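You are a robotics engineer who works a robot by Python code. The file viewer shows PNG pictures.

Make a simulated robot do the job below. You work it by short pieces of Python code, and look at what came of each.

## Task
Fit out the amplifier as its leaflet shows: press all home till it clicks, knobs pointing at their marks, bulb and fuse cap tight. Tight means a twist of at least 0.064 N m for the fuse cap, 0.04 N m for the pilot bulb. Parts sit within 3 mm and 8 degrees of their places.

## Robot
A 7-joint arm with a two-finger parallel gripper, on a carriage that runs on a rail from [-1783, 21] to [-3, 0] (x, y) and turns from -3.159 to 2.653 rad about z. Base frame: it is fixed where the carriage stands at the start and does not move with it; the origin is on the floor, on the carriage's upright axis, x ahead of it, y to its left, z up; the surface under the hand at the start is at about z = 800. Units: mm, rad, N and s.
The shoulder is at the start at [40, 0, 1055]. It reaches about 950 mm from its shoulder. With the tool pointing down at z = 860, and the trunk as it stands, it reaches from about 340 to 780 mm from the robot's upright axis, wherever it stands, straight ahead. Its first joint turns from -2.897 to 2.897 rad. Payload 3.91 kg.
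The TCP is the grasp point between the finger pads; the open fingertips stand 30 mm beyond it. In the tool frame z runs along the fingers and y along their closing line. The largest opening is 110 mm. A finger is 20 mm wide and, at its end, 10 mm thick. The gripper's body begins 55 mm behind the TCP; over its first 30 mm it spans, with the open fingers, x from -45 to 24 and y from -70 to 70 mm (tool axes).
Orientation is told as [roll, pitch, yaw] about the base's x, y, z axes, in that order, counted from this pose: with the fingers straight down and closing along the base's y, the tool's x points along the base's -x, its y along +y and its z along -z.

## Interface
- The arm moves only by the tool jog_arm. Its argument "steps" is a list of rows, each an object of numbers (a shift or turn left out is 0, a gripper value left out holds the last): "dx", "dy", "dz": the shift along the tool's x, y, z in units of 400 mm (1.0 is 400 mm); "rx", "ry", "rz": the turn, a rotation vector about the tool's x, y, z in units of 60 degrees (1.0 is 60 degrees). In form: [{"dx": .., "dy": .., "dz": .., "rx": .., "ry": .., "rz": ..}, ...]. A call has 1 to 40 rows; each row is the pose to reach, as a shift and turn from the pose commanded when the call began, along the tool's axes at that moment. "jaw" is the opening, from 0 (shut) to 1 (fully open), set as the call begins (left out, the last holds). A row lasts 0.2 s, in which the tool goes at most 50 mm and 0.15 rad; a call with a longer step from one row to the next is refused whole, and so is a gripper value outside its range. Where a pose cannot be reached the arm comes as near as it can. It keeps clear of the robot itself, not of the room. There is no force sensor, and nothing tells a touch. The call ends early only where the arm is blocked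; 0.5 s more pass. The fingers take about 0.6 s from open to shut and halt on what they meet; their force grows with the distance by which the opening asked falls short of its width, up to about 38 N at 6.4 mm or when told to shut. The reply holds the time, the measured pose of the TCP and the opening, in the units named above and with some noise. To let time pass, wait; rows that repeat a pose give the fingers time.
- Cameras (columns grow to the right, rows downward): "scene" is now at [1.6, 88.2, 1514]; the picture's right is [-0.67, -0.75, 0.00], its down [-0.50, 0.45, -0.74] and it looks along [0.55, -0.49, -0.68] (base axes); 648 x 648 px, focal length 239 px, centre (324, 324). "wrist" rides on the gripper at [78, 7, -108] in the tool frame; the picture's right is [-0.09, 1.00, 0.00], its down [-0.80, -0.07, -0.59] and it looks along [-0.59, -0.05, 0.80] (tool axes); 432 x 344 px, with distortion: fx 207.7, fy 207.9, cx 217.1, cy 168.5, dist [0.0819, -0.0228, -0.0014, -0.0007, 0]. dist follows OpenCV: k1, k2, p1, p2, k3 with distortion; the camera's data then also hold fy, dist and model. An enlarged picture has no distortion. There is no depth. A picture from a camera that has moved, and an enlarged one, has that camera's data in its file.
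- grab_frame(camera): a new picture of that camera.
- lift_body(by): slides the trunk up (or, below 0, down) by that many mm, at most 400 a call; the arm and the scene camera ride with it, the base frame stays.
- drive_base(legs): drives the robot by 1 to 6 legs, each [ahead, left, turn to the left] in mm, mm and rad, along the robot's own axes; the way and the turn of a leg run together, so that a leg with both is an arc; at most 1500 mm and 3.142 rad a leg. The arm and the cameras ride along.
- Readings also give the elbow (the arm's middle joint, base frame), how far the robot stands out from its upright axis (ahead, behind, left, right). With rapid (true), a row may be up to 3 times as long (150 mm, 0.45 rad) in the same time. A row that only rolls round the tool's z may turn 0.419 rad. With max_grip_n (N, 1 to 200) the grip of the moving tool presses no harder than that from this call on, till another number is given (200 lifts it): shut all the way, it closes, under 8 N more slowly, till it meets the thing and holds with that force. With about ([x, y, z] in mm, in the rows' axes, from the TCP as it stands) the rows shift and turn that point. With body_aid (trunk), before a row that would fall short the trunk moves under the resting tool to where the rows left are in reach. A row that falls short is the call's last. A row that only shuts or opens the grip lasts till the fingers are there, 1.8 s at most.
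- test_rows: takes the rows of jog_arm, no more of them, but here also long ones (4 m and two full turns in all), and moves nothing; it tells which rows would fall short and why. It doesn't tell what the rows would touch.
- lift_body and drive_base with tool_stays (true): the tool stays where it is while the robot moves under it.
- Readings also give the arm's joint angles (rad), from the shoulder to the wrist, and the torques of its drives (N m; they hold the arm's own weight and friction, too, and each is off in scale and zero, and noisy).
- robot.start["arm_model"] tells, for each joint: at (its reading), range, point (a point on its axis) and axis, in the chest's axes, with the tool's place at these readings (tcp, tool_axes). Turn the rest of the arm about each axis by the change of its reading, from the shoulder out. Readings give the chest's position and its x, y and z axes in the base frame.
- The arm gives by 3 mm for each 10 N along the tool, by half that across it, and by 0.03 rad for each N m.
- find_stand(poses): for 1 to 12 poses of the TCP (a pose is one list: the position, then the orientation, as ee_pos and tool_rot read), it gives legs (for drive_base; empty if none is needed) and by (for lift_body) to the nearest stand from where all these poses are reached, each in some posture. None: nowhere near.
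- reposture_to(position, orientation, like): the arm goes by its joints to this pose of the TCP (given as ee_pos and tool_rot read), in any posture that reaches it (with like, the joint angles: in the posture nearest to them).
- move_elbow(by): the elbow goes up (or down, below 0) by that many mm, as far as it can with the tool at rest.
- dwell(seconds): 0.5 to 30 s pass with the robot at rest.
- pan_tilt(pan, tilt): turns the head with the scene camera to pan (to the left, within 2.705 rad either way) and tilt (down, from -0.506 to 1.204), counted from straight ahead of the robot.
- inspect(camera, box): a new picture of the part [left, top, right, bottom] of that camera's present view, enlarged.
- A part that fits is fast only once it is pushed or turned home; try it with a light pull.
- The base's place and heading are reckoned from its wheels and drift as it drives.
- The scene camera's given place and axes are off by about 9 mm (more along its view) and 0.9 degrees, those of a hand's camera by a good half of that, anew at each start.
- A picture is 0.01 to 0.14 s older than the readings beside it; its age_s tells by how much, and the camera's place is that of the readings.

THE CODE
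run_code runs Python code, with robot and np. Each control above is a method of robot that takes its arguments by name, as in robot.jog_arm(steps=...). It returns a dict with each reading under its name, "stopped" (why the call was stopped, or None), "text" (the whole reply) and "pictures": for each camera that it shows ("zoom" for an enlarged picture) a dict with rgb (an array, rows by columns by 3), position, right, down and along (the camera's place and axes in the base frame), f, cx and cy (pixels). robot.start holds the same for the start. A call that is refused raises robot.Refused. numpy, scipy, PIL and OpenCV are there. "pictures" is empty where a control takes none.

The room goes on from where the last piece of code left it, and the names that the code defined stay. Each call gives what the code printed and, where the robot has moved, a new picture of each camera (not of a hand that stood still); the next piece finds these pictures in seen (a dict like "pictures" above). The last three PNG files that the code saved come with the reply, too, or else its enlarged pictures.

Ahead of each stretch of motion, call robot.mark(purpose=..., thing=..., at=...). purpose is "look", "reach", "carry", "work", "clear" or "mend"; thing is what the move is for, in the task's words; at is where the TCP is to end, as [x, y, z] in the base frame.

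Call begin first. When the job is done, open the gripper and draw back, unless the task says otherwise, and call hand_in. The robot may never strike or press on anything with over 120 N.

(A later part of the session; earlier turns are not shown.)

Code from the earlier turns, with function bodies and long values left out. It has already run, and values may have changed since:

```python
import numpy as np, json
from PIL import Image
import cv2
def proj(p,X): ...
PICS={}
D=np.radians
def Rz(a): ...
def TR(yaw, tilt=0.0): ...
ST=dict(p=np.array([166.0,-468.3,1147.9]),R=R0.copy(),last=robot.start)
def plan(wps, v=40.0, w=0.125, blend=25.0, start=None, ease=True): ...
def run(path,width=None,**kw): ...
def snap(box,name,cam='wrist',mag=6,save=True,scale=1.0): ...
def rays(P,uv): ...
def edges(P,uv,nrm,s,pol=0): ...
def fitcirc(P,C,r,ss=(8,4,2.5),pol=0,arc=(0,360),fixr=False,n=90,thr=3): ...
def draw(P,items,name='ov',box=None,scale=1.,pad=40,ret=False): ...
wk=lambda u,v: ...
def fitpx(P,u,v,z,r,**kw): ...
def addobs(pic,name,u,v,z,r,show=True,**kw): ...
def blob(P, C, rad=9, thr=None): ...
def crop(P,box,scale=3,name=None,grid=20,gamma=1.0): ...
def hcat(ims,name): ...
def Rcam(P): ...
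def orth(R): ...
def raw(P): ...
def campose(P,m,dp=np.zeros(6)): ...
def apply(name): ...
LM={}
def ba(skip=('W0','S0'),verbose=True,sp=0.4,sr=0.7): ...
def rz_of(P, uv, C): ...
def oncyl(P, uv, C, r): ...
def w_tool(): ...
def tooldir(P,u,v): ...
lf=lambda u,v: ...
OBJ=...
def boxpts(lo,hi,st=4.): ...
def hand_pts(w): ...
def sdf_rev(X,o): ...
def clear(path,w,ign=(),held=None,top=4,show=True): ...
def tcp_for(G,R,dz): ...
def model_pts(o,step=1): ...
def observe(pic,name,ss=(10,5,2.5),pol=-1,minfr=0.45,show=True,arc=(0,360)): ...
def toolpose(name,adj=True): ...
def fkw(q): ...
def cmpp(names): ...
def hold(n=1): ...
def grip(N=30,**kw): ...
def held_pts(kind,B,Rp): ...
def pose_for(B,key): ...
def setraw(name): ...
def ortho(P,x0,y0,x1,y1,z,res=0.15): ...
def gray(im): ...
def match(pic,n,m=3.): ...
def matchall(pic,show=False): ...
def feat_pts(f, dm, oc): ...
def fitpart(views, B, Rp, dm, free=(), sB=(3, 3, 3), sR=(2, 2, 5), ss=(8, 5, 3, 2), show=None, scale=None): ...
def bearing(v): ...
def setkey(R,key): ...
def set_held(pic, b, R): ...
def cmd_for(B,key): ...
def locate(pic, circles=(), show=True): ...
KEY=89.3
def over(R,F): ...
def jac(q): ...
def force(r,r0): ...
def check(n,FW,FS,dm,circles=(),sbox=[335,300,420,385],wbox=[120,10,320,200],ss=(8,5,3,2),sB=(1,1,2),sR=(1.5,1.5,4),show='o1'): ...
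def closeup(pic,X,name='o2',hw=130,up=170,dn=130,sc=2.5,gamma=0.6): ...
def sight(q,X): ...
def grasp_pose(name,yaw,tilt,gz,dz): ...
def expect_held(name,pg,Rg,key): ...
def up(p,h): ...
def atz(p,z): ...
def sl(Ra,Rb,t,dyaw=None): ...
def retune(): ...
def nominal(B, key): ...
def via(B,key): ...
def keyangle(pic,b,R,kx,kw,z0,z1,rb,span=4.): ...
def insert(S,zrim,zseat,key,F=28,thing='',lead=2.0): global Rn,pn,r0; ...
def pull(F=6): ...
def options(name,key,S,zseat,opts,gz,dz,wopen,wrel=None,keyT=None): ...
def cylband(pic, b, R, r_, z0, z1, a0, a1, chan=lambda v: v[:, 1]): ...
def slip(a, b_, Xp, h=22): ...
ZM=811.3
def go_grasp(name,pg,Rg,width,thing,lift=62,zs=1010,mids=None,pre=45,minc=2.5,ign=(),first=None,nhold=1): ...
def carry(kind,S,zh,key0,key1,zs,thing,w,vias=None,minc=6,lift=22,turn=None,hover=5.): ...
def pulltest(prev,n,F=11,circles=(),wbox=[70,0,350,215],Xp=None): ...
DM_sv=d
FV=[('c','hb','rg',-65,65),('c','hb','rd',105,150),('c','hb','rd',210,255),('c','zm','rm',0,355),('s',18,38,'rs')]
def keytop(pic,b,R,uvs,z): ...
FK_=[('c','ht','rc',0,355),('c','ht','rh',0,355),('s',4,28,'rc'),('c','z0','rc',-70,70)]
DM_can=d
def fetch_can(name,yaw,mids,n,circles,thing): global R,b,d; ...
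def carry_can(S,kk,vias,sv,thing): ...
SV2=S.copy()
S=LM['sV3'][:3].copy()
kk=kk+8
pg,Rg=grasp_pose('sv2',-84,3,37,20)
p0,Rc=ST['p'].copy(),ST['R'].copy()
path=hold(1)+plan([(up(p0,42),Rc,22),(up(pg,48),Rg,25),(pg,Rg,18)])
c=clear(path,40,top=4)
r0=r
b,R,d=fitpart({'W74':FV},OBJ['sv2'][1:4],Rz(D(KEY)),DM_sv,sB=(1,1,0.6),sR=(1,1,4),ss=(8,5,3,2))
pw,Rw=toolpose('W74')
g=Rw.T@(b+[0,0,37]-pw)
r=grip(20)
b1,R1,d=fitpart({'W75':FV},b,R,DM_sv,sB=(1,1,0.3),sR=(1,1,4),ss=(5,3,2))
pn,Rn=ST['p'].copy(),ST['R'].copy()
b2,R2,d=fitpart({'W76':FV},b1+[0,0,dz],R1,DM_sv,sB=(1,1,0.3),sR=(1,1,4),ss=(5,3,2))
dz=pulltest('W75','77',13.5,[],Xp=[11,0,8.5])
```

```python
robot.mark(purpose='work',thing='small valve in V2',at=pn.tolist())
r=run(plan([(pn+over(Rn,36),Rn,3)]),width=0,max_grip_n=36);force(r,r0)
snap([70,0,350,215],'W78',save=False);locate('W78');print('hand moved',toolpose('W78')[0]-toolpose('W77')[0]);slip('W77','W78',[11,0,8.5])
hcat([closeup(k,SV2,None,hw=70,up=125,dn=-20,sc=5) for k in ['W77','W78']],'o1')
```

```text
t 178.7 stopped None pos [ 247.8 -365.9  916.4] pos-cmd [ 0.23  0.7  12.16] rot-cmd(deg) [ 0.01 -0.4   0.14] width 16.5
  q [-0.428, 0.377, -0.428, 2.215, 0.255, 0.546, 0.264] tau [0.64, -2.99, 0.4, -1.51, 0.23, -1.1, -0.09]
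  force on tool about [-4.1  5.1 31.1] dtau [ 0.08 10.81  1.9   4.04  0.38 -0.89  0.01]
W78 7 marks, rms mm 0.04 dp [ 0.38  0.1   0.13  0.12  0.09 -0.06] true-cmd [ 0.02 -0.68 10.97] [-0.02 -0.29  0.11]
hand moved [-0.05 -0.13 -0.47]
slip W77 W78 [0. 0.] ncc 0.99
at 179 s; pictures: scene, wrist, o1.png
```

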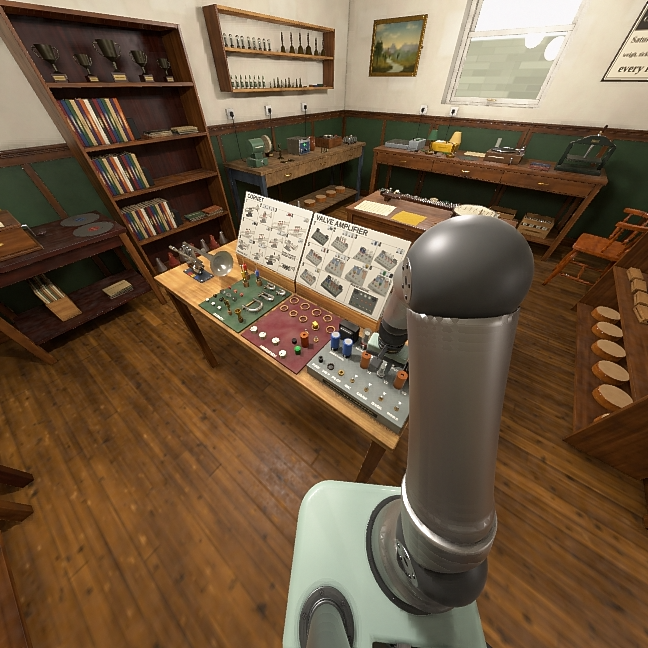

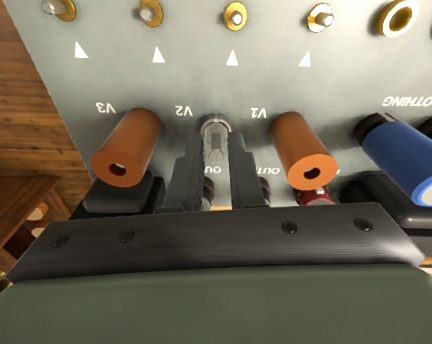

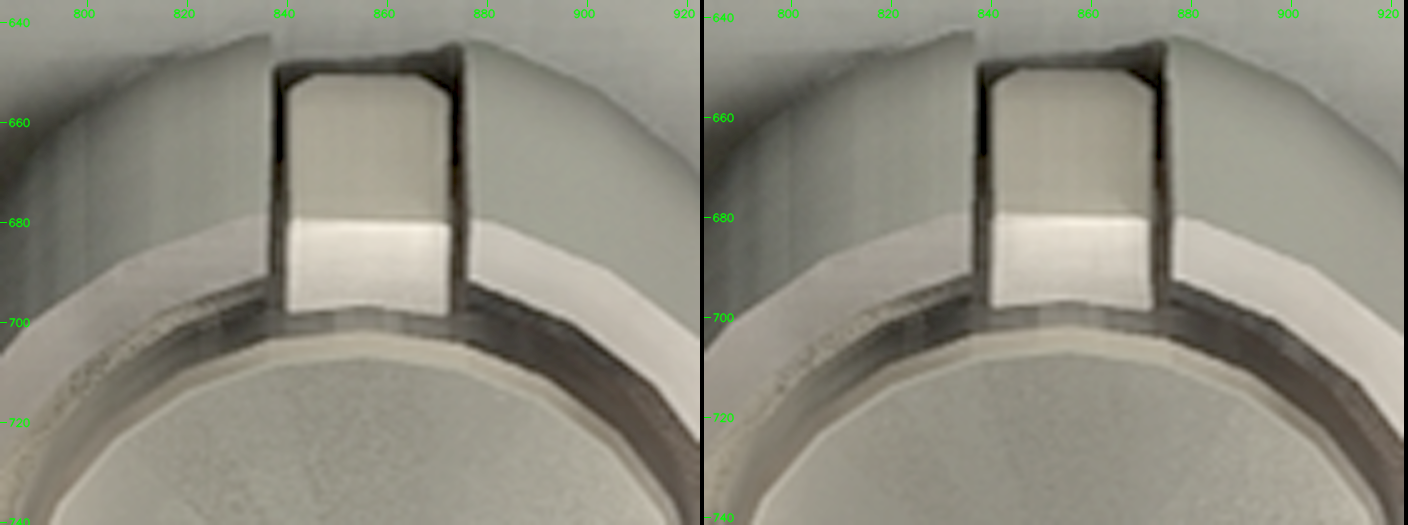

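```python
r=run(plan([(pn+over(Rn,-9),Rn,5)]));force(r,r0)
snap([70,0,350,215],'W79',save=False);locate('W79');print('hand moved since W77',toolpose('W79')[0]-toolpose('W77')[0])
def shift(a,b_,u,h=(14,10),m=6):
    # sub-pixel shift of the patch at pixel u between two pictures taken with the same box
    A,B=gray(PICS[a]['rgb']),gray(PICS[b_]['rgb']);u=np.array(u,float)
    T=cv2.getRectSubPix(A,(2*h[0]+1,2*h[1]+1),tuple(map(float,u)));I=cv2.getRectSubPix(B,(2*(h[0]+m)+1,2*(h[1]+m)+1),tuple(map(float,u)))
    Sx=cv2.matchTemplate(I,T,cv2.TM_CCOEFF_NORMED);_,mx,_,(i,j)=cv2.minMaxLoc(Sx)
    if i in(0,2*m) or j in(0,2*m): return np.array([i-m,j-m,mx])
    sub=lambda a,b,c:0.5*(a-c)/(a-2*b+c)
    return np.array([i-m+sub(*Sx[j,i-1:i+2]),j-m+sub(*Sx[j-1:j+2,i]),mx])
for k in ['W75','W76','W78','W79']:
    print(k,'key',shift('W77',k,(856,688),(12,14)),'mica',shift('W77',k,(853,900),(45,45)),'rimL',shift('W77',k,(812,690),(20,16)),'rimR',shift('W77',k,(900,692),(20,16)),'V2text',shift('W77',k,proj(PICS['W77'],LM['pV2'][:3])[0],(50,40)))
hcat([closeup(k,SV2,None,hw=70,up=125,dn=-20,sc=5) for k in ['W77','W79']],'o1')
```

```text
t 179.8 stopped None pos [ 248.  -366.2  916.7] pos-cmd [ 0.47  0.05 -1.02] rot-cmd(deg) [0.19 0.02 0.18] width 16.5
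  q [-0.431, 0.374, -0.429, 2.213, 0.248, 0.557, 0.271] tau [0.04, -17.28, -2.0, -8.71, 0.0, -1.1, -0.02]
  force on tool about [-2.5  2.7 -7.3] dtau [-0.52 -3.48 -0.5  -3.16  0.15 -0.89  0.08]
W79 7 marks, rms mm 0.04 dp [ 0.49 -0.65 -0.8   0.21 -0.33 -0.43] true-cmd [ 0.34 -1.29 -2.23] [ 0.21 -0.    0.14]
hand moved since W77 [ 0.23 -0.4  -0.19]
W75 key [-0.03 -0.01  1.  ] mica [ 0.03 -0.01  1.  ] rimL [0.37 0.16 0.99] rimR [-0.4   0.19  0.99] V2text [-0.2   0.21  0.98]
W76 key [-0.04 -0.    1.  ] mica [ 0.02 -0.    1.  ] rimL [0.39 0.17 0.99] rimR [-0.34  0.16  0.99] V2text [-0.07  0.18  1.  ]
W78 key [-0.16 -0.04  1.  ] mica [-0.05 -0.    1.  ] rimL [-0.96  0.95  0.99] rimR [-0.88 -0.02  0.99] V2text [-0.64  0.55  0.99]
W79 key [-0.04 -0.03  1.  ] mica [-0.05  0.04  1.  ] rimL [-0.47 -1.17  0.97] rimR [ 0.07 -1.01  0.99] V2text [-0.09 -1.14  1.  ]
at 180 s; pictures: scene, wrist, o1.png
```

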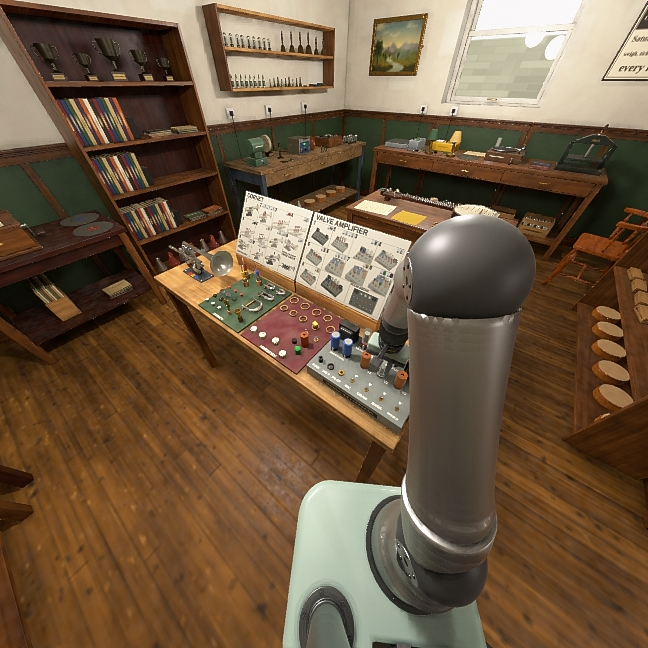

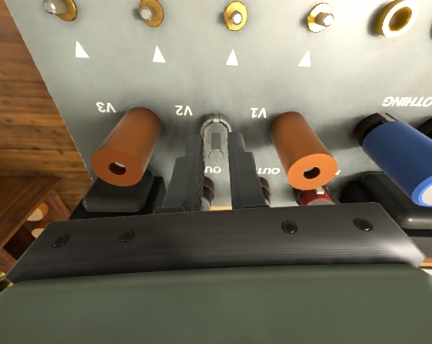

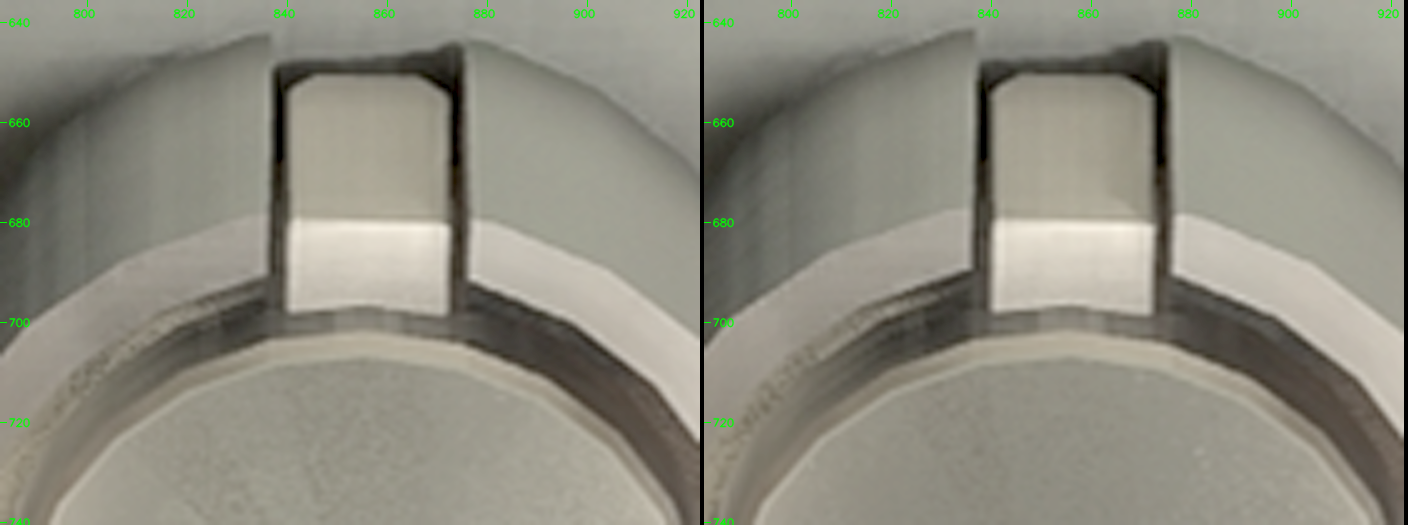

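```python
OFF=np.array([0.4,-0.8,0.5])
fetch_can('can3',-65,[(np.array([320,-340,990.]),TR(-78,5))],'80',['ringA','ringC','ringD','ringO1','ringO2','ringB','knob3','knob4'],'third screening can');del OBJ['can3']
S=LM['sV2'][:3].copy();kk=-20;OFF=np.array([0.2,-0.9,0.4])
r=carry_can(S,kk,[([535,-343,895],0.05),([430,-325,945],0.4),([290,-350,945],0.95)],'sv2','third screening can')
b,R,d=check('81',FK_,None,DM_can,[],wbox=[70,0,350,215],sB=(.2,.2,.2),sR=(.4,.4,4),ss=(5,3,2),show=None);print(b-S)
closeup('W81',S,'o2',hw=150,up=150,dn=130,sc=1.5);
```

```text
rows 16 q end [-0.67  0.83 -0.27  1.48  0.21  0.78  0.48] max err 0.0001 margin [2.18 1.23 2.08 0.35 2.62 1.15 2.52]
every row is in reach
clear [((1.1, 9), ('fingers', 'cap1')), ((5.3, 12.5), ('fingers', 'can3')), ((8.1, 0), ('fingers', 'can2')), ((8.3, 0), ('fingers', 'can1'))]
Traceback (most recent call last):
  File "code100", line 3, in <module>
    fetch_can('can3',-65,[(np.array([320,-340,990.]),TR(-78,5))],'80',['ringA','ringC','ringD','ringO1','ringO2','ringB','knob3','knob4'],'third screening can');del OBJ['can3']
    ~~~~~~~~~^^^^^^^^^^^^^^^^^^^^^^^^^^^^^^^^^^^^^^^^^^^^^^^^^^^^^^^^^^^^^^^^^^^^^^^^^^^^^^^^^^^^^^^^^^^^^^^^^^^^^^^^^^^^^^^^^^^^^^^^^^^^^^^^^^^^^^^^^^^^^^^^^^^
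  File "code77", line 6, in fetch_can
    go_grasp(name,pg,Rg,43,thing,first=[(p0-Rc[:,2]*30+[0,0,28],Rc,26)],mids=mids+[(pg+[-25,5,75],Rg)],pre=40,minc=4)
    ~~~~~~~~^^^^^^^^^^^^^^^^^^^^^^^^^^^^^^^^^^^^^^^^^^^^^^^^^^^^^^^^^^^^^^^^^^^^^^^^^^^^^^^^^^^^^^^^^^^^^^^^^^^^^^^^^
  File "code52", line 8, in go_grasp
    assert c[0][0][0]>=minc and t.startswith('every row')
           ^^^^^^^^^^^^^^^^^^^^^^^^^^^^^^^^^^^^^^^^^^^^^^
AssertionError
at 180 s; pictures: scene, wrist
```

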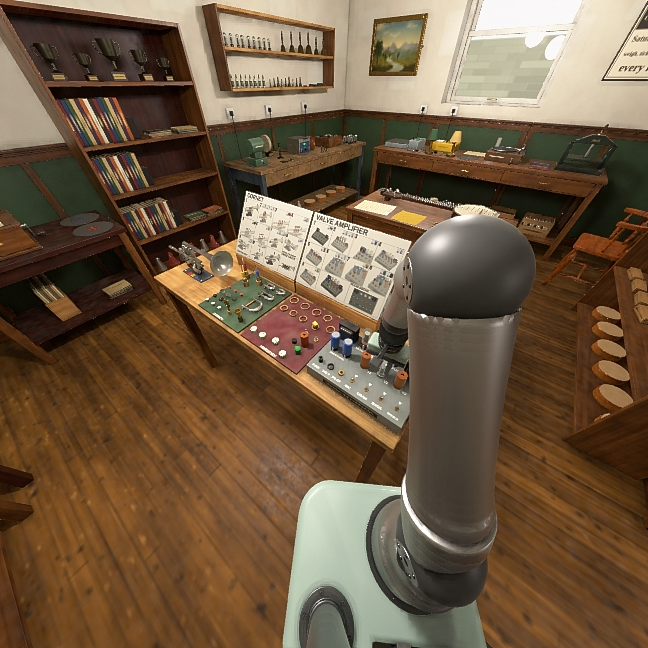

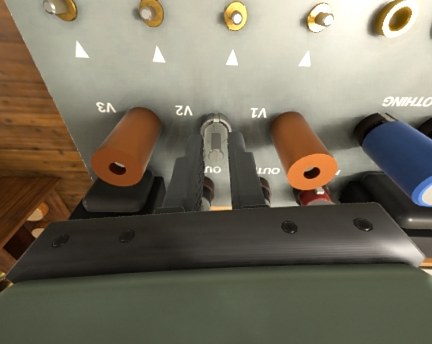

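```python
fetch_can('can3',-65,[(np.array([320,-340,988.]),TR(-78,5)),(np.array([480,-335,985.]),TR(-68,5))],'80',['ringA','ringC','ringD','ringO1','ringO2','ringB','knob3','knob4'],'third screening can');del OBJ['can3']
S=LM['sV2'][:3].copy();kk=-20;OFF=np.array([0.2,-0.9,0.4])
r=carry_can(S,kk,[([535,-343,895],0.05),([470,-322,945],0.3),([290,-350,945],0.95)],'sv2','third screening can')
b,R,d=check('81',FK_,None,DM_can,[],wbox=[70,0,350,215],sB=(.2,.2,.2),sR=(.4,.4,4),ss=(5,3,2),show=None);print(b-S)
closeup('W81',S,'o2',hw=150,up=150,dn=130,sc=1.5);
```

```text
rows 16 q end [-0.67  0.83 -0.26  1.48  0.2   0.78  0.48] max err 0.0001 margin [2.17 1.23 2.08 0.35 2.62 1.13 2.51]
every row is in reach
clear [((5.3, 12.5), ('fingers', 'can3')), ((8.1, 0), ('fingers', 'can2')), ((8.3, 0), ('fingers', 'can1')), ((11.9, 1), ('fingers', 'sv2'))]
t 183.7 stopped None pos [ 547.4 -345.6  874.6] pos-cmd [ 0.64 -0.45  0.87] rot-cmd(deg) [-0.19  0.16  0.12] width 43.0
  q [-0.672, 0.831, -0.264, 1.482, 0.199, 0.785, 0.48] tau [-0.06, -23.22, -1.75, -7.46, -0.04, -0.23, -0.01]
t 184.7 stopped None pos [ 547.5 -345.5  874.9] pos-cmd [ 0.74 -0.35  1.17] rot-cmd(deg) [-0.19  0.16  0.12] width 28.4
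  q [-0.672, 0.831, -0.264, 1.482, 0.199, 0.785, 0.48] tau [0.09, -23.16, -1.82, -6.96, 0.01, -0.21, -0.02]
W80 2 marks, rms mm 0.01 dp [ 0.37 -0.07  0.03  0.01 -0.03 -0.03] true-cmd [ 0.63 -0.41  0.75] [-0.18  0.12  0.06]
B [ 547.69 -347.68  811.47] +- [0.07 0.1  0.14] axis lean(deg x,y) [0.59 0.4 ] +- [0.09 0.07] key 360.0 +-4.0 {}  W80 med 0.15 in 0.96;
rows 20 q end [-0.49  0.31 -0.48  2.23  0.21  0.56  0.33] max err 0.0001 margin [2.14 1.24 2.04 0.34 2.66 1.1  2.44]
every row is in reach
clear [((16.0, 7.5), ('held', 'cap2')), ((16.5, 1.5), ('held', 'jewel')), ((18.6, 0), ('held', 'fcap')), ((19.7, 19), ('fingers', 'can2'))]
t 189.2 stopped None pos [ 246.6 -365.6  937.9] pos-cmd [-0.67 -0.44  1.07] rot-cmd(deg) [-0.21 -0.08 -0.04] width 28.4
  q [-0.499, 0.312, -0.492, 2.229, 0.208, 0.56, 0.332] tau [-0.42, -12.33, -0.78, -6.14, 0.04, -0.24, 0.01]
W81 7 marks, rms mm 0.02 dp [ 0.22 -0.2  -0.64 -0.18 -0.21 -0.23] true-cmd [-0.49 -1.39  0.64] [-0.22 -0.08 -0.12]
expected [ 247.19 -368.7   874.47]
B [ 247.2  -368.66  874.51] +- [0.06 0.09 0.12] axis lean(deg x,y) [-0.11  0.21] +- [0.08 0.07] key 339.9 +-4.0 {}  W81 med 0.15 in 0.95;
[-0.59 -0.69  5.79]
at 189 s; pictures: scene, wrist, o1.png, o2.png
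```

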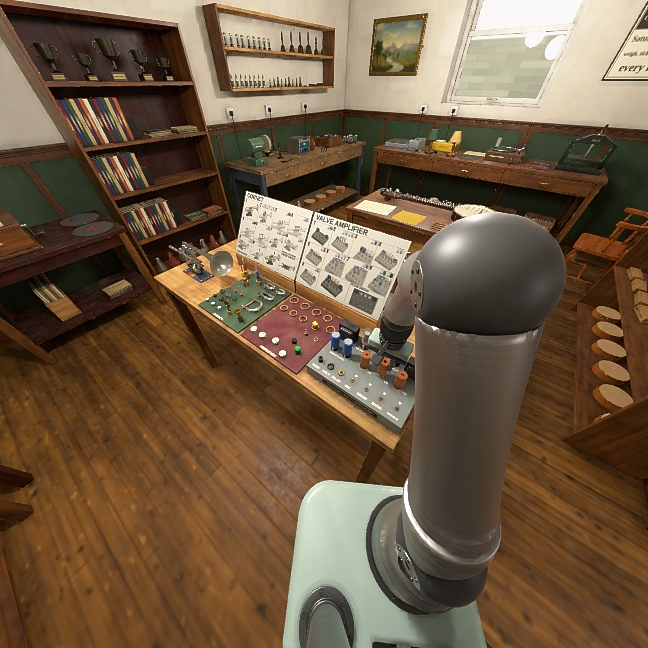

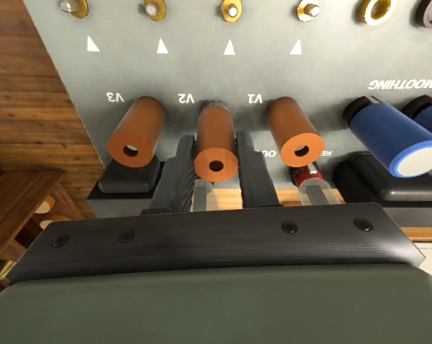

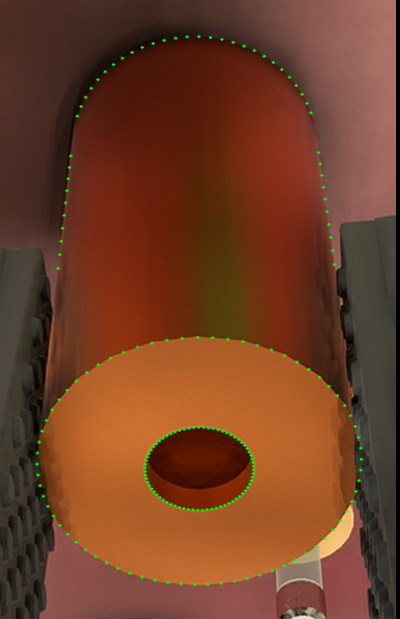

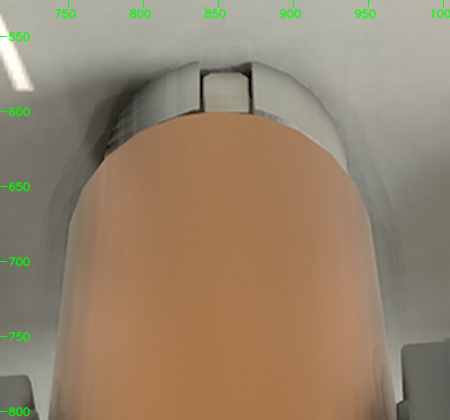

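```python
set_held('W81',b,R);r0=ST['last'];kk=bearing(R[:,0])
pn,Rn=cmd_for(np.r_[S[:2]+[0,0.1],859.0],kk)
robot.mark(purpose='work',thing='third screening can',at=pn.tolist())
r=run(plan([(up(pn,12.5),Rn,1.8),(up(pn,4),Rn,3)]));force(r,r0)
b,R,d=check('82',FK_,None,DM_can,[],wbox=[70,0,350,215],sB=(.3,.3,.6),sR=(.4,.4,4),ss=(5,3,2),show=None);print(b-S)
closeup('W82',S,'o2',hw=150,up=150,dn=130,sc=1.5);
```

```text
t 190.9 stopped None pos [ 248.  -365.4  925.7] pos-cmd [ 0.01 -0.8   0.36] rot-cmd(deg) [-0.43 -0.19 -0.04] width 28.4
  q [-0.487, 0.339, -0.475, 2.236, 0.23, 0.529, 0.318] tau [-0.13, -12.7, -0.99, -6.03, 0.0, -0.16, -0.08]
  force on tool about [ 0.8 -0.3 -1.1] dtau [ 0.29 -0.37 -0.21  0.11 -0.04  0.08 -0.09]
W82 7 marks, rms mm 0.03 dp [ 0.82  0.15  0.01 -0.14 -0.16  0.77] true-cmd [ 0.31 -0.93  0.73] [-0.48 -0.16 -0.09]
expected [ 248.67 -367.68  863.11]
B [ 248.68 -367.66  863.16] +- [0.06 0.1  0.15] axis lean(deg x,y) [-0.09  0.27] +- [0.09 0.07] key 339.9 +-4.0 {}  W82 med 0.18 in 0.96;
[ 0.89  0.31 -5.56]
at 191 s; pictures: scene, wrist, o2.png
```

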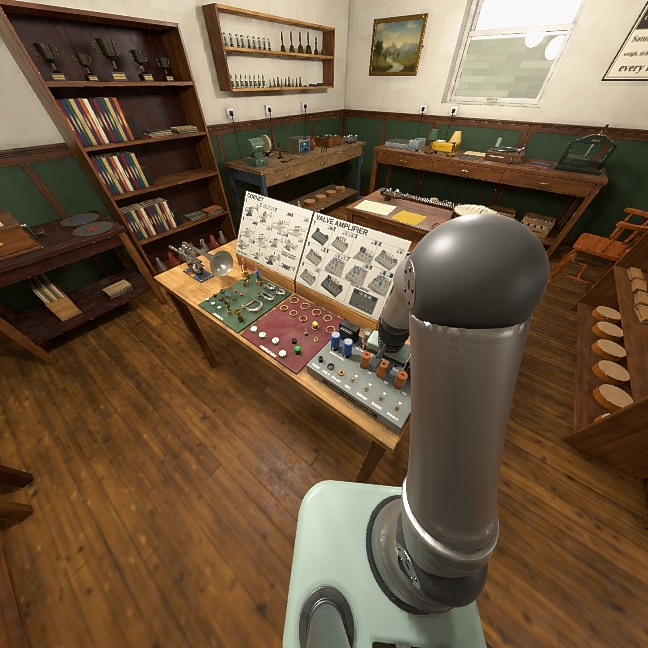

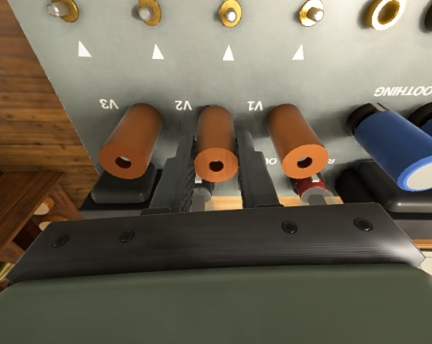

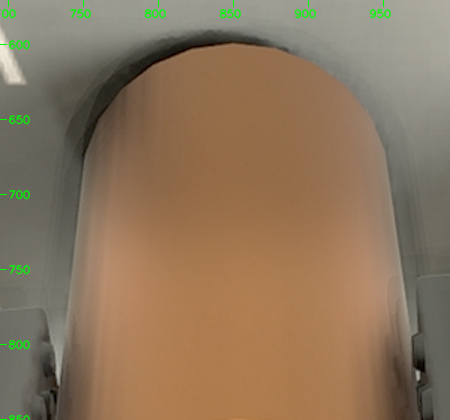

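```python
pn=pn+[-0.8,-0.2,0]
r=run(plan([(up(pn,3.2),Rn,1.0)]))
b,R,d=check('83',FK_,None,DM_can,[],wbox=[70,0,350,215],sB=(.3,.3,.6),sR=(.4,.4,4),ss=(5,3,2),show=None);e=b-S;print(e)
if np.hypot(e[0],e[1]-0.1)<0.35:
    pn=pn-[0.5*e[0],0.5*(e[1]-0.1),0]
    r=run(plan([(up(pn,-0.3),Rn,1.2)]));force(r,r0)
    b,R,d=check('84',FK_,None,DM_can,[],wbox=[70,0,350,215],sB=(.3,.3,.6),sR=(.4,.4,4),ss=(5,3,2),show=None);print(b-S)
Image.fromarray(np.zeros((8,8,3),np.uint8)).save('x.png')
```

```text
t 192.0 stopped None pos [ 247.4 -365.4  923. ] pos-cmd [ 0.21 -0.6  -1.54] rot-cmd(deg) [-0.43 -0.19 -0.04] width 28.4
  q [-0.48, 0.34, -0.471, 2.239, 0.234, 0.525, 0.309] tau [0.18, -12.55, -0.95, -5.9, 0.07, -0.09, -0.04]
W83 7 marks, rms mm 0.03 dp [ 0.58  0.24 -0.04 -0.19 -0.5  -0.26] true-cmd [ 0.13 -0.57 -0.29] [-0.43 -0.17 -0.07]
expected [ 247.69 -367.47  861.28]
B [ 247.71 -367.45  861.34] +- [0.06 0.1  0.15] axis lean(deg x,y) [-0.1   0.24] +- [0.09 0.07] key 339.9 +-4.0 {}  W83 med 0.17 in 0.97;
[-0.08  0.52 -7.38]
at 192 s; pictures: scene, wrist, x.png
```

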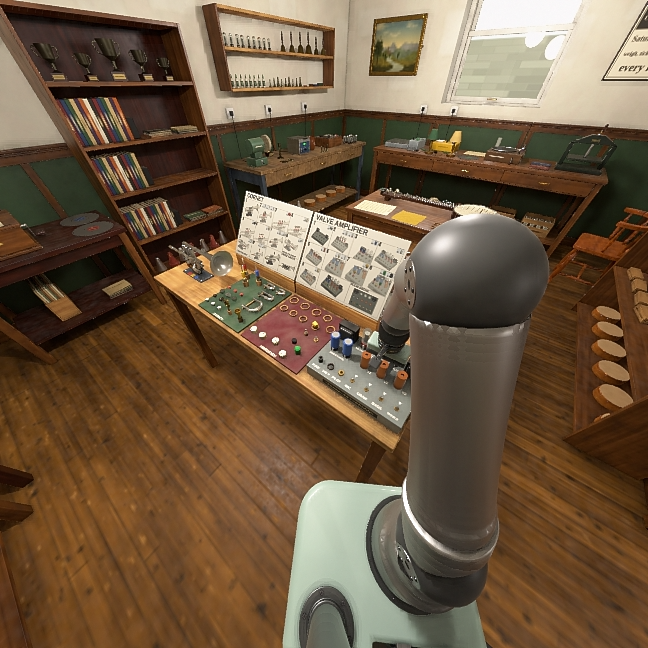

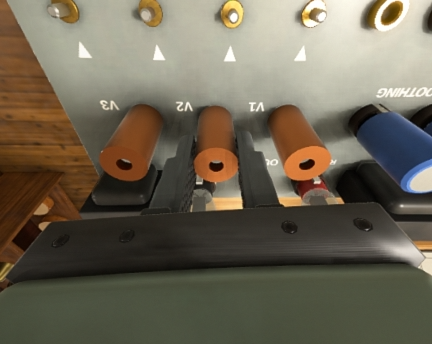

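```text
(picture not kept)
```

```python
pn=pn+[0.05,-0.35,0]
r=run(plan([(up(pn,-0.4),Rn,1.2)]));force(r,r0)
b,R,d=check('84',FK_,None,DM_can,[],wbox=[70,0,350,215],sB=(.3,.3,.6),sR=(.4,.4,4),ss=(5,3,2),show=None);print(b-S)
Image.fromarray(np.zeros((8,8,3),np.uint8)).save('x.png')
```

```text
t 193.6 stopped None pos [ 247.2 -365.4  924. ] pos-cmd [-0.04 -0.25  3.06] rot-cmd(deg) [-0.43 -0.19 -0.15] width 28.4
  q [-0.478, 0.347, -0.468, 2.238, 0.237, 0.522, 0.307] tau [0.39, -12.84, -1.23, -4.67, 0.06, -0.3, -0.09]
  force on tool about [ 1.9 -0.2 -0. ] dtau [ 0.81 -0.51 -0.45  1.47  0.02 -0.06 -0.1 ]
W84 6 marks, rms mm 0.02 dp [ 0.61 -0.04 -0.95  0.03 -0.33  0.38] true-cmd [ 0.17 -0.79  1.27] [-0.38 -0.12 -0.11]
expected [ 247.73 -367.99  859.24]
B [ 247.81 -367.88  859.25] +- [0.06 0.11 0.15] axis lean(deg x,y) [-0.1   0.07] +- [0.1  0.07] key 339.9 +-4.0 {}  W84 med 0.18 in 0.93;
[ 0.02  0.09 -9.47]
at 194 s; pictures: scene, wrist, x.png
```

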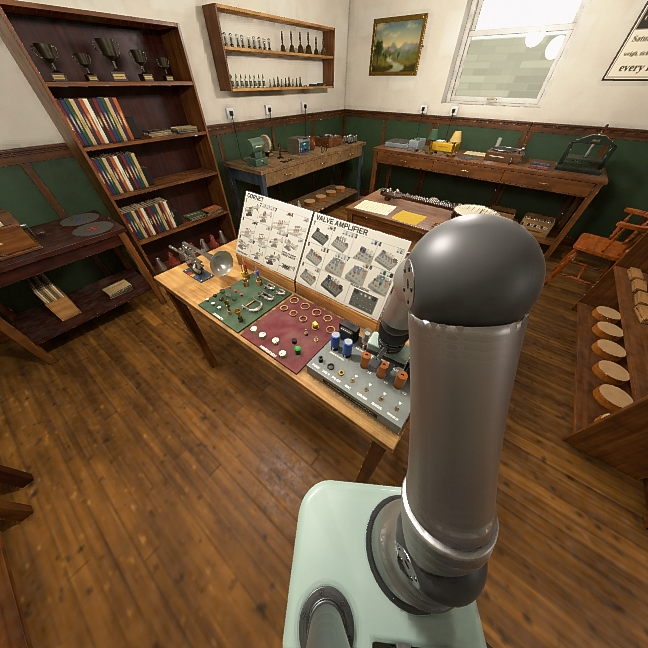

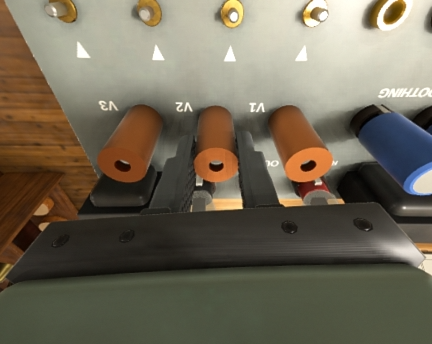

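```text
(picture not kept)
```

```python
r=run(plan([(pn+over(Rn,23),Rn,3)]));force(r,r0)
b,R,d=check('85',FK_,None,DM_can,[],wbox=[70,0,350,215],sB=(.3,.3,.6),sR=(.4,.4,4),ss=(5,3,2),show=None);print(b-S)
r=run(plan([(pn+over(Rn,-10),Rn,4)]));force(r,r0)
b,R,d=check('86',FK_,None,DM_can,[],wbox=[70,0,350,215],sB=(.3,.3,.6),sR=(.4,.4,4),ss=(5,3,2),show=None);print(b-S)
bulb=np.array([527.3,-389.8,ZM]);fuse=np.array([577.2,-390.7,ZM])
hcat([closeup('W51',bulb+[0,0,12],None,hw=150,up=150,dn=150,sc=2),closeup('W36',bulb+[0,0,12],None,hw=130,up=130,dn=130,sc=2.3),closeup('W25',bulb+[0,0,12],None,hw=100,up=100,dn=100,sc=3)],'o1')
hcat([closeup('W51',fuse+[0,0,12],None,hw=130,up=130,dn=130,sc=2.3),closeup('W23',fuse+[0,0,12],None,hw=130,up=130,dn=130,sc=2.3),closeup('W2',fuse+[0,0,12],None,hw=70,up=70,dn=70,sc=4)],'o2')
```

```text
t 194.7 stopped None pos [ 247.3 -365.4  924. ] pos-cmd [0.01 0.03 9.54] rot-cmd(deg) [-0.44 -0.07 -0.16] width 28.4
  q [-0.48, 0.351, -0.468, 2.234, 0.236, 0.524, 0.311] tau [-0.62, -7.09, 0.32, -3.09, 0.39, -0.73, -0.1]
  force on tool about [-2.4  2.3 16.7] dtau [-0.2   5.24  1.1   3.05  0.35 -0.49 -0.11]
W85 6 marks, rms mm 0.04 dp [ 0.12 -0.1  -0.76  0.01 -0.49 -0.46] true-cmd [ 0.31 -0.5   7.73] [-0.39 -0.   -0.17]
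expected [ 247.79 -368.    859.22]
B [ 247.84 -367.89  859.22] +- [0.06 0.11 0.15] axis lean(deg x,y) [0.01 0.1 ] +- [0.09 0.07] key 339.8 +-4.0 {}  W85 med 0.17 in 0.92;
[ 0.05  0.07 -9.5 ]
t 196.1 stopped None pos [ 247.5 -366.3  926.4] pos-cmd [ 0.28 -1.27  2.07] rot-cmd(deg) [-0.42 -0.24 -0.09] width 28.4
  q [-0.482, 0.337, -0.471, 2.238, 0.23, 0.527, 0.312] tau [-0.15, -13.08, -1.32, -5.76, -0.04, -0.22, -0.05]
  force on tool about [ 1.3 -0.3 -1.8] dtau [ 0.27 -0.75 -0.54  0.38 -0.08  0.02 -0.06]
W86 7 marks, rms mm 0.03 dp [ 0.09 -0.04 -0.58 -0.12 -0.29 -0.64] true-cmd [ 0.14 -1.07  1.03] [-0.44 -0.22 -0.09]
expected [ 247.79 -368.2   862.39]
B [ 247.85 -368.06  862.39] +- [0.06 0.1  0.15] axis lean(deg x,y) [-0.21  0.11] +- [0.09 0.07] key 340.0 +-4.0 {}  W86 med 0.16 in 0.95;
[ 0.07 -0.09 -6.33]
at 196 s; pictures: scene, wrist, o1.png, o2.png
```

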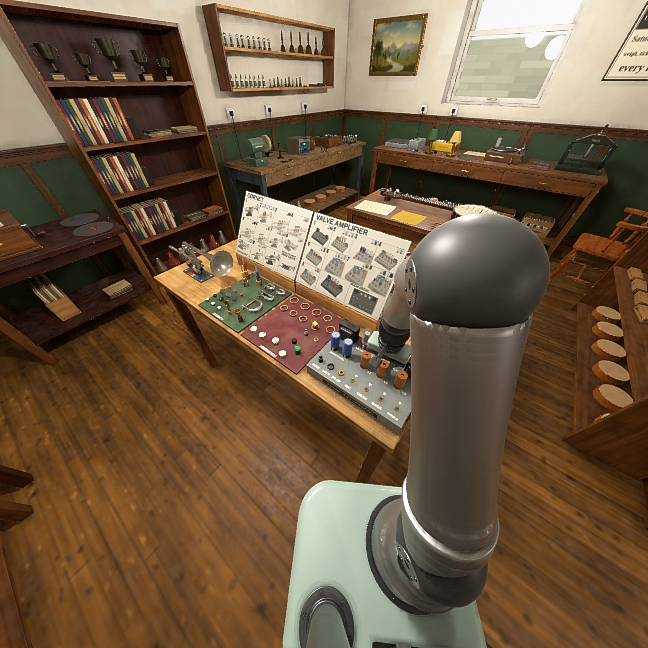

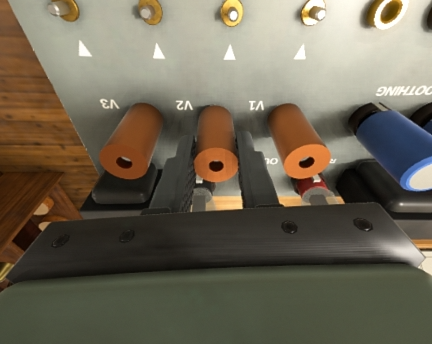

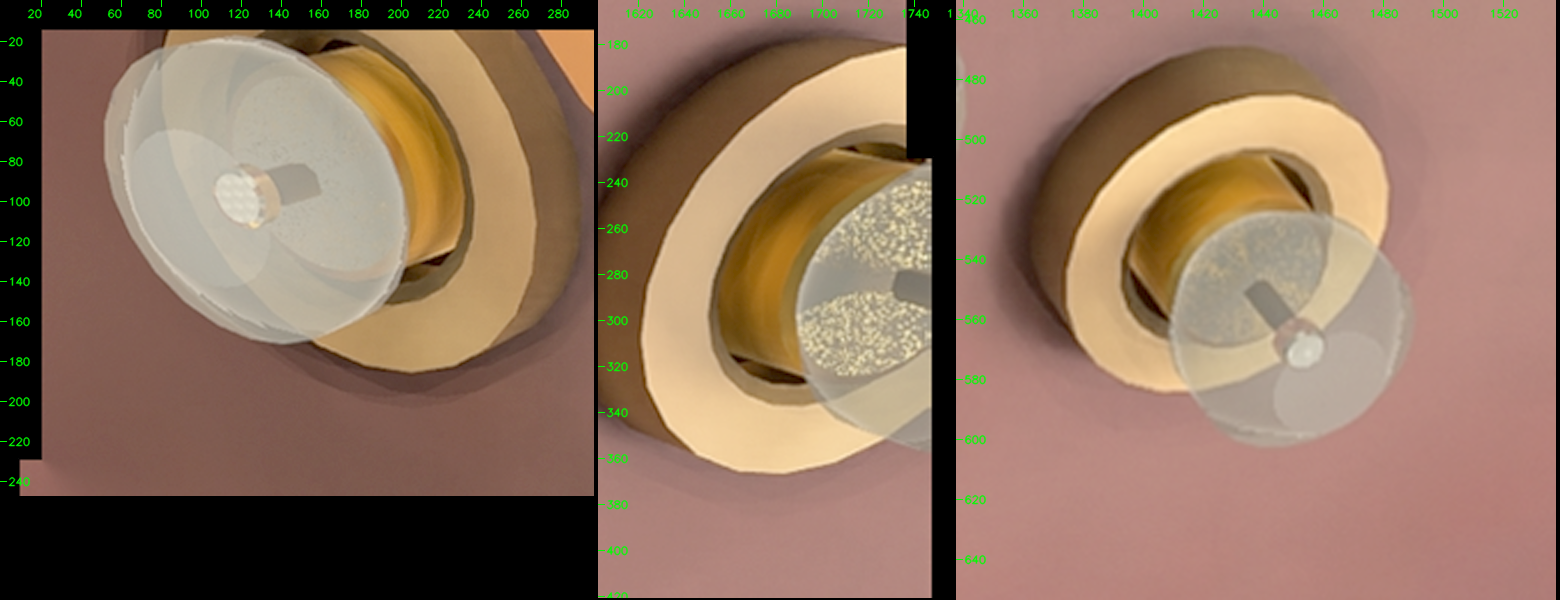

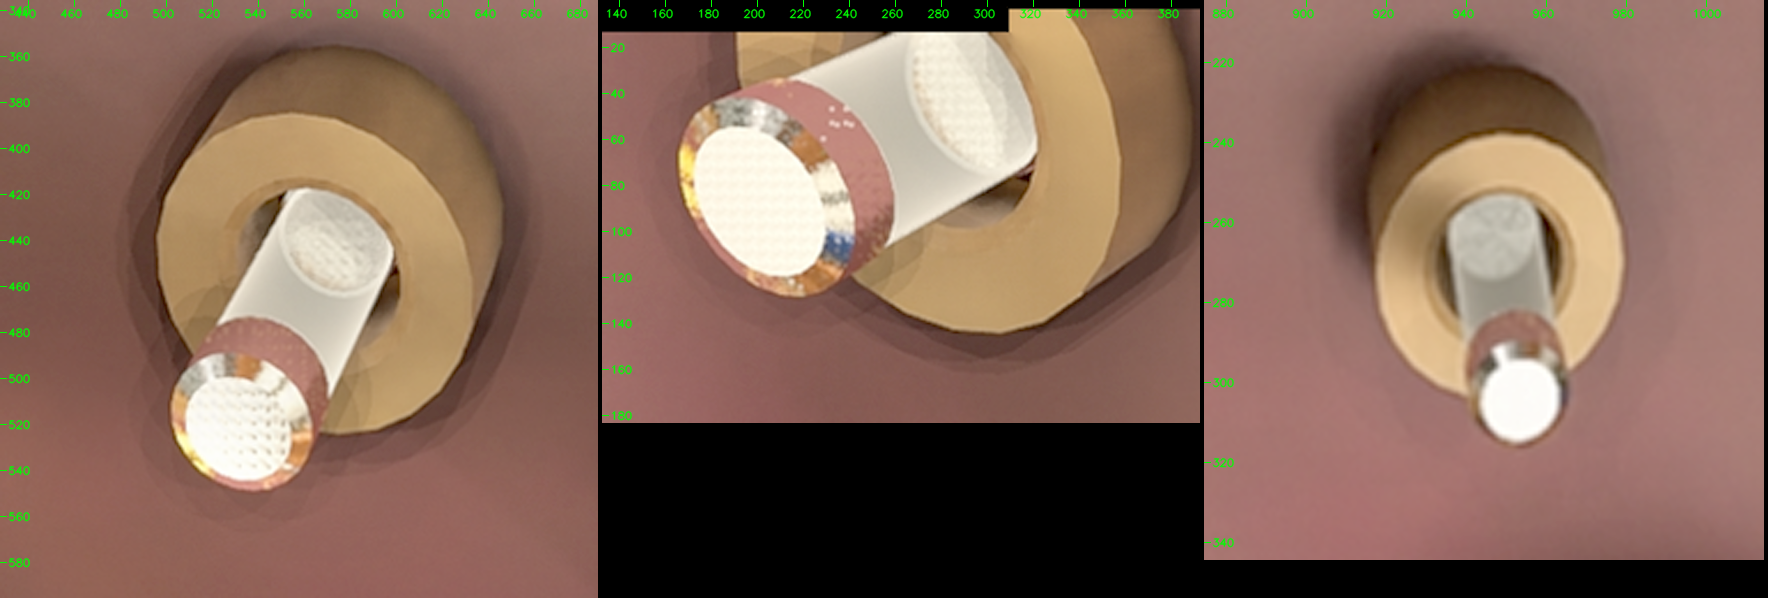

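```python
robot.mark(purpose='mend',thing='third screening can',at=pn.tolist())
r=run(plan([(up(pn,62),Rn,16),(up(pn,62.1),Rn,0.1),(up(pn,12),Rn,14),(up(pn,4.5),Rn,3)]));r0=r
b,R,d=check('87',FK_,None,DM_can,[],wbox=[70,0,350,215],sB=(.3,.3,.6),sR=(.4,.4,4),ss=(5,3,2),show=None);e=b-S;print(e)
Image.fromarray(np.zeros((8,8,3),np.uint8)).save('x.png')
```

```text
t 199.1 stopped None pos [ 247.3 -365.1  926.8] pos-cmd [0.06 0.05 0.96] rot-cmd(deg) [ 0.01  0.02 -0.11] width 28.4
  q [-0.476, 0.339, -0.464, 2.232, 0.222, 0.539, 0.323] tau [0.73, -12.6, -1.08, -6.0, 0.06, -0.29, -0.08]
W87 7 marks, rms mm 0.03 dp [ 0.88 -0.26 -0.24 -0.38 -0.48  0.37] true-cmd [ 0.54 -0.73  0.45] [-0.06  0.08 -0.1 ]
expected [ 247.88 -367.58  863.31]
B [ 247.96 -367.43  863.31] +- [0.06 0.1  0.15] axis lean(deg x,y) [ 0.07 -0.27] +- [0.09 0.07] key 339.9 +-4.0 {}  W87 med 0.17 in 0.95;
[ 0.17  0.54 -5.41]
at 199 s; pictures: scene, wrist, x.png
```

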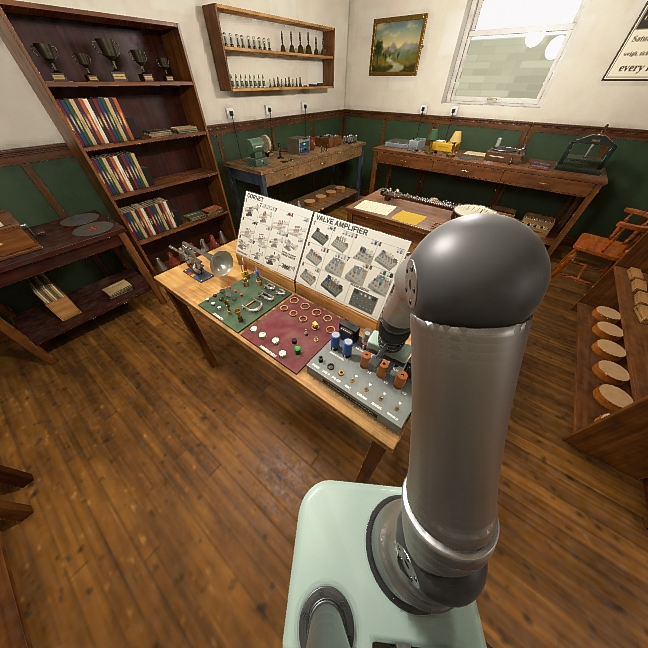

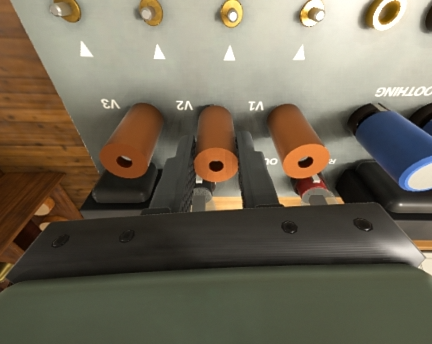

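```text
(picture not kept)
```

```python
pn=pn+[-0.15,-0.4,0]
robot.mark(purpose='work',thing='third screening can',at=pn.tolist())
r=run(plan([(up(pn,2.8),Rn,1.0)]))
b,R,d=check('88',FK_,None,DM_can,[],wbox=[70,0,350,215],sB=(.3,.3,.6),sR=(.4,.4,4),ss=(5,3,2),show=None);e=b-S;print(e)
if np.hypot(e[0],e[1]-0.1)<0.45:
    pn=pn-[0.8*e[0],0.8*(e[1]-0.1),0]
    r=run(plan([(up(pn,-0.4),Rn,1.2),(pn+over(Rn,16),Rn,2)]));force(r,r0)
    b,R,d=check('89',FK_,None,DM_can,[],wbox=[70,0,350,215],sB=(.3,.3,.6),sR=(.4,.4,4),ss=(5,3,2),show=None);print(b-S)
Image.fromarray(np.zeros((8,8,3),np.uint8)).save('x.png')
```

```text
t 200.1 stopped None pos [ 247.  -366.7  925.1] pos-cmd [-0.09 -1.15  0.96] rot-cmd(deg) [ 0.01  0.02 -0.11] width 28.4
  q [-0.471, 0.34, -0.463, 2.232, 0.225, 0.536, 0.316] tau [0.6, -13.11, -1.28, -6.09, -0.07, -0.21, -0.08]
W88 7 marks, rms mm 0.03 dp [ 0.6   0.49 -0.48  0.04 -0.    0.84] true-cmd [ 0.46 -0.6   0.9 ] [-0.02  0.04 -0.07]
expected [ 247.7  -367.8   862.06]
B [ 247.77 -367.66  862.07] +- [0.06 0.1  0.15] axis lean(deg x,y) [ 0.04 -0.3 ] +- [0.09 0.07] key 339.9 +-4.0 {}  W88 med 0.17 in 0.96;
[-0.02  0.31 -6.65]
t 201.5 stopped None pos [ 246.7 -366.   922.6] pos-cmd [-0.44 -0.08  6.05] rot-cmd(deg) [-0.16  0.06  0.  ] width 28.4
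  q [-0.466, 0.349, -0.457, 2.232, 0.23, 0.529, 0.312] tau [1.29, -8.76, -2.35, -4.59, -0.23, -1.22, -0.02]
  force on tool about [ 0.3  5.4 12. ] dtau [ 0.56  3.84 -1.27  1.41 -0.29 -0.93  0.06]
W89 7 marks, rms mm 0.03 dp [ 0.76  0.34 -0.2  -0.03 -0.58 -0.24] true-cmd [ 0.36 -0.26  5.63] [-0.08  0.06 -0.05]
expected [ 247.63 -367.88  859.2 ]
B [ 247.8  -367.85  859.21] +- [0.06 0.11 0.15] axis lean(deg x,y) [-0.05 -0.08] +- [0.09 0.07] key 339.9 +-4.0 {}  W89 med 0.17 in 0.92;
[ 0.01  0.11 -9.51]
at 202 s; pictures: scene, wrist, x.png
```

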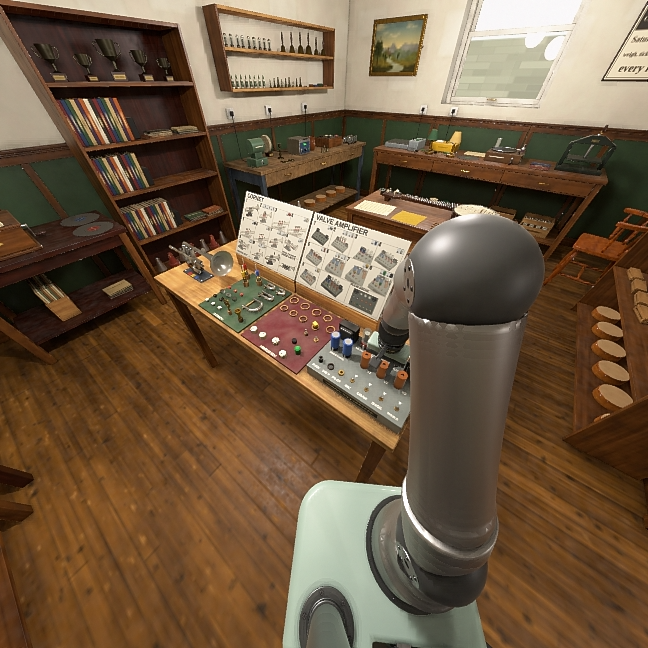

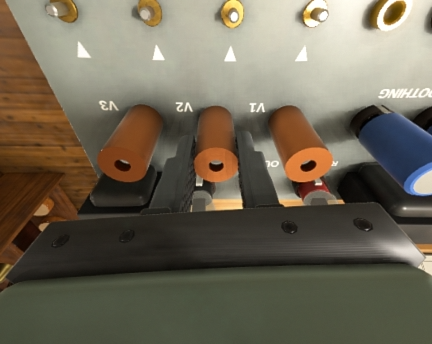

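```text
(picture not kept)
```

```python
r=run(plan([(pn+over(Rn,-5),Rn,2.5)]));force(r,r0)
b,R,d=check('90',FK_,None,DM_can,[],wbox=[70,0,350,215],sB=(.3,.3,.6),sR=(.4,.4,4),ss=(5,3,2),show=None);print(b-S)
pil=np.array([352.5,-297,866.]);hol=np.array([434,-297,882.])
hcat([closeup('W24',pil,None,hw=130,up=110,dn=130,sc=2.3),closeup('W25',pil,None,hw=130,up=110,dn=130,sc=2.3),closeup('W28',pil,None,hw=130,up=110,dn=130,sc=2.3)],'o1')
hcat([closeup('W25',hol,None,hw=130,up=110,dn=130,sc=2.3),closeup('W29',hol,None,hw=110,up=110,dn=130,sc=2.3),closeup('W27',hol,None,hw=150,up=130,dn=130,sc=2.3)],'o2')
```

```text
t 202.6 stopped None pos [ 246.7 -366.1  922.6] pos-cmd [-0.39 -0.44 -0.23] rot-cmd(deg) [ 0.    0.14 -0.  ] width 28.4
  q [-0.469, 0.347, -0.457, 2.232, 0.229, 0.531, 0.316] tau [0.62, -13.99, -1.41, -7.91, 0.03, -0.65, -0.03]
  force on tool about [-0.9  1.5 -3.7] dtau [-0.11 -1.39 -0.33 -1.91 -0.03 -0.36  0.05]
W90 7 marks, rms mm 0.04 dp [ 0.45  0.02 -0.48 -0.27 -0.25 -0.17] true-cmd [ 0.47 -0.54 -0.65] [-0.01  0.1  -0.06]
expected [ 247.65 -367.84  859.2 ]
B [ 247.81 -367.83  859.21] +- [0.06 0.11 0.15] axis lean(deg x,y) [-0.01 -0.12] +- [0.09 0.07] key 339.9 +-4.0 {}  W90 med 0.17 in 0.92;
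[ 0.02  0.14 -9.51]
at 203 s; pictures: scene, wrist, o1.png, o2.png
```

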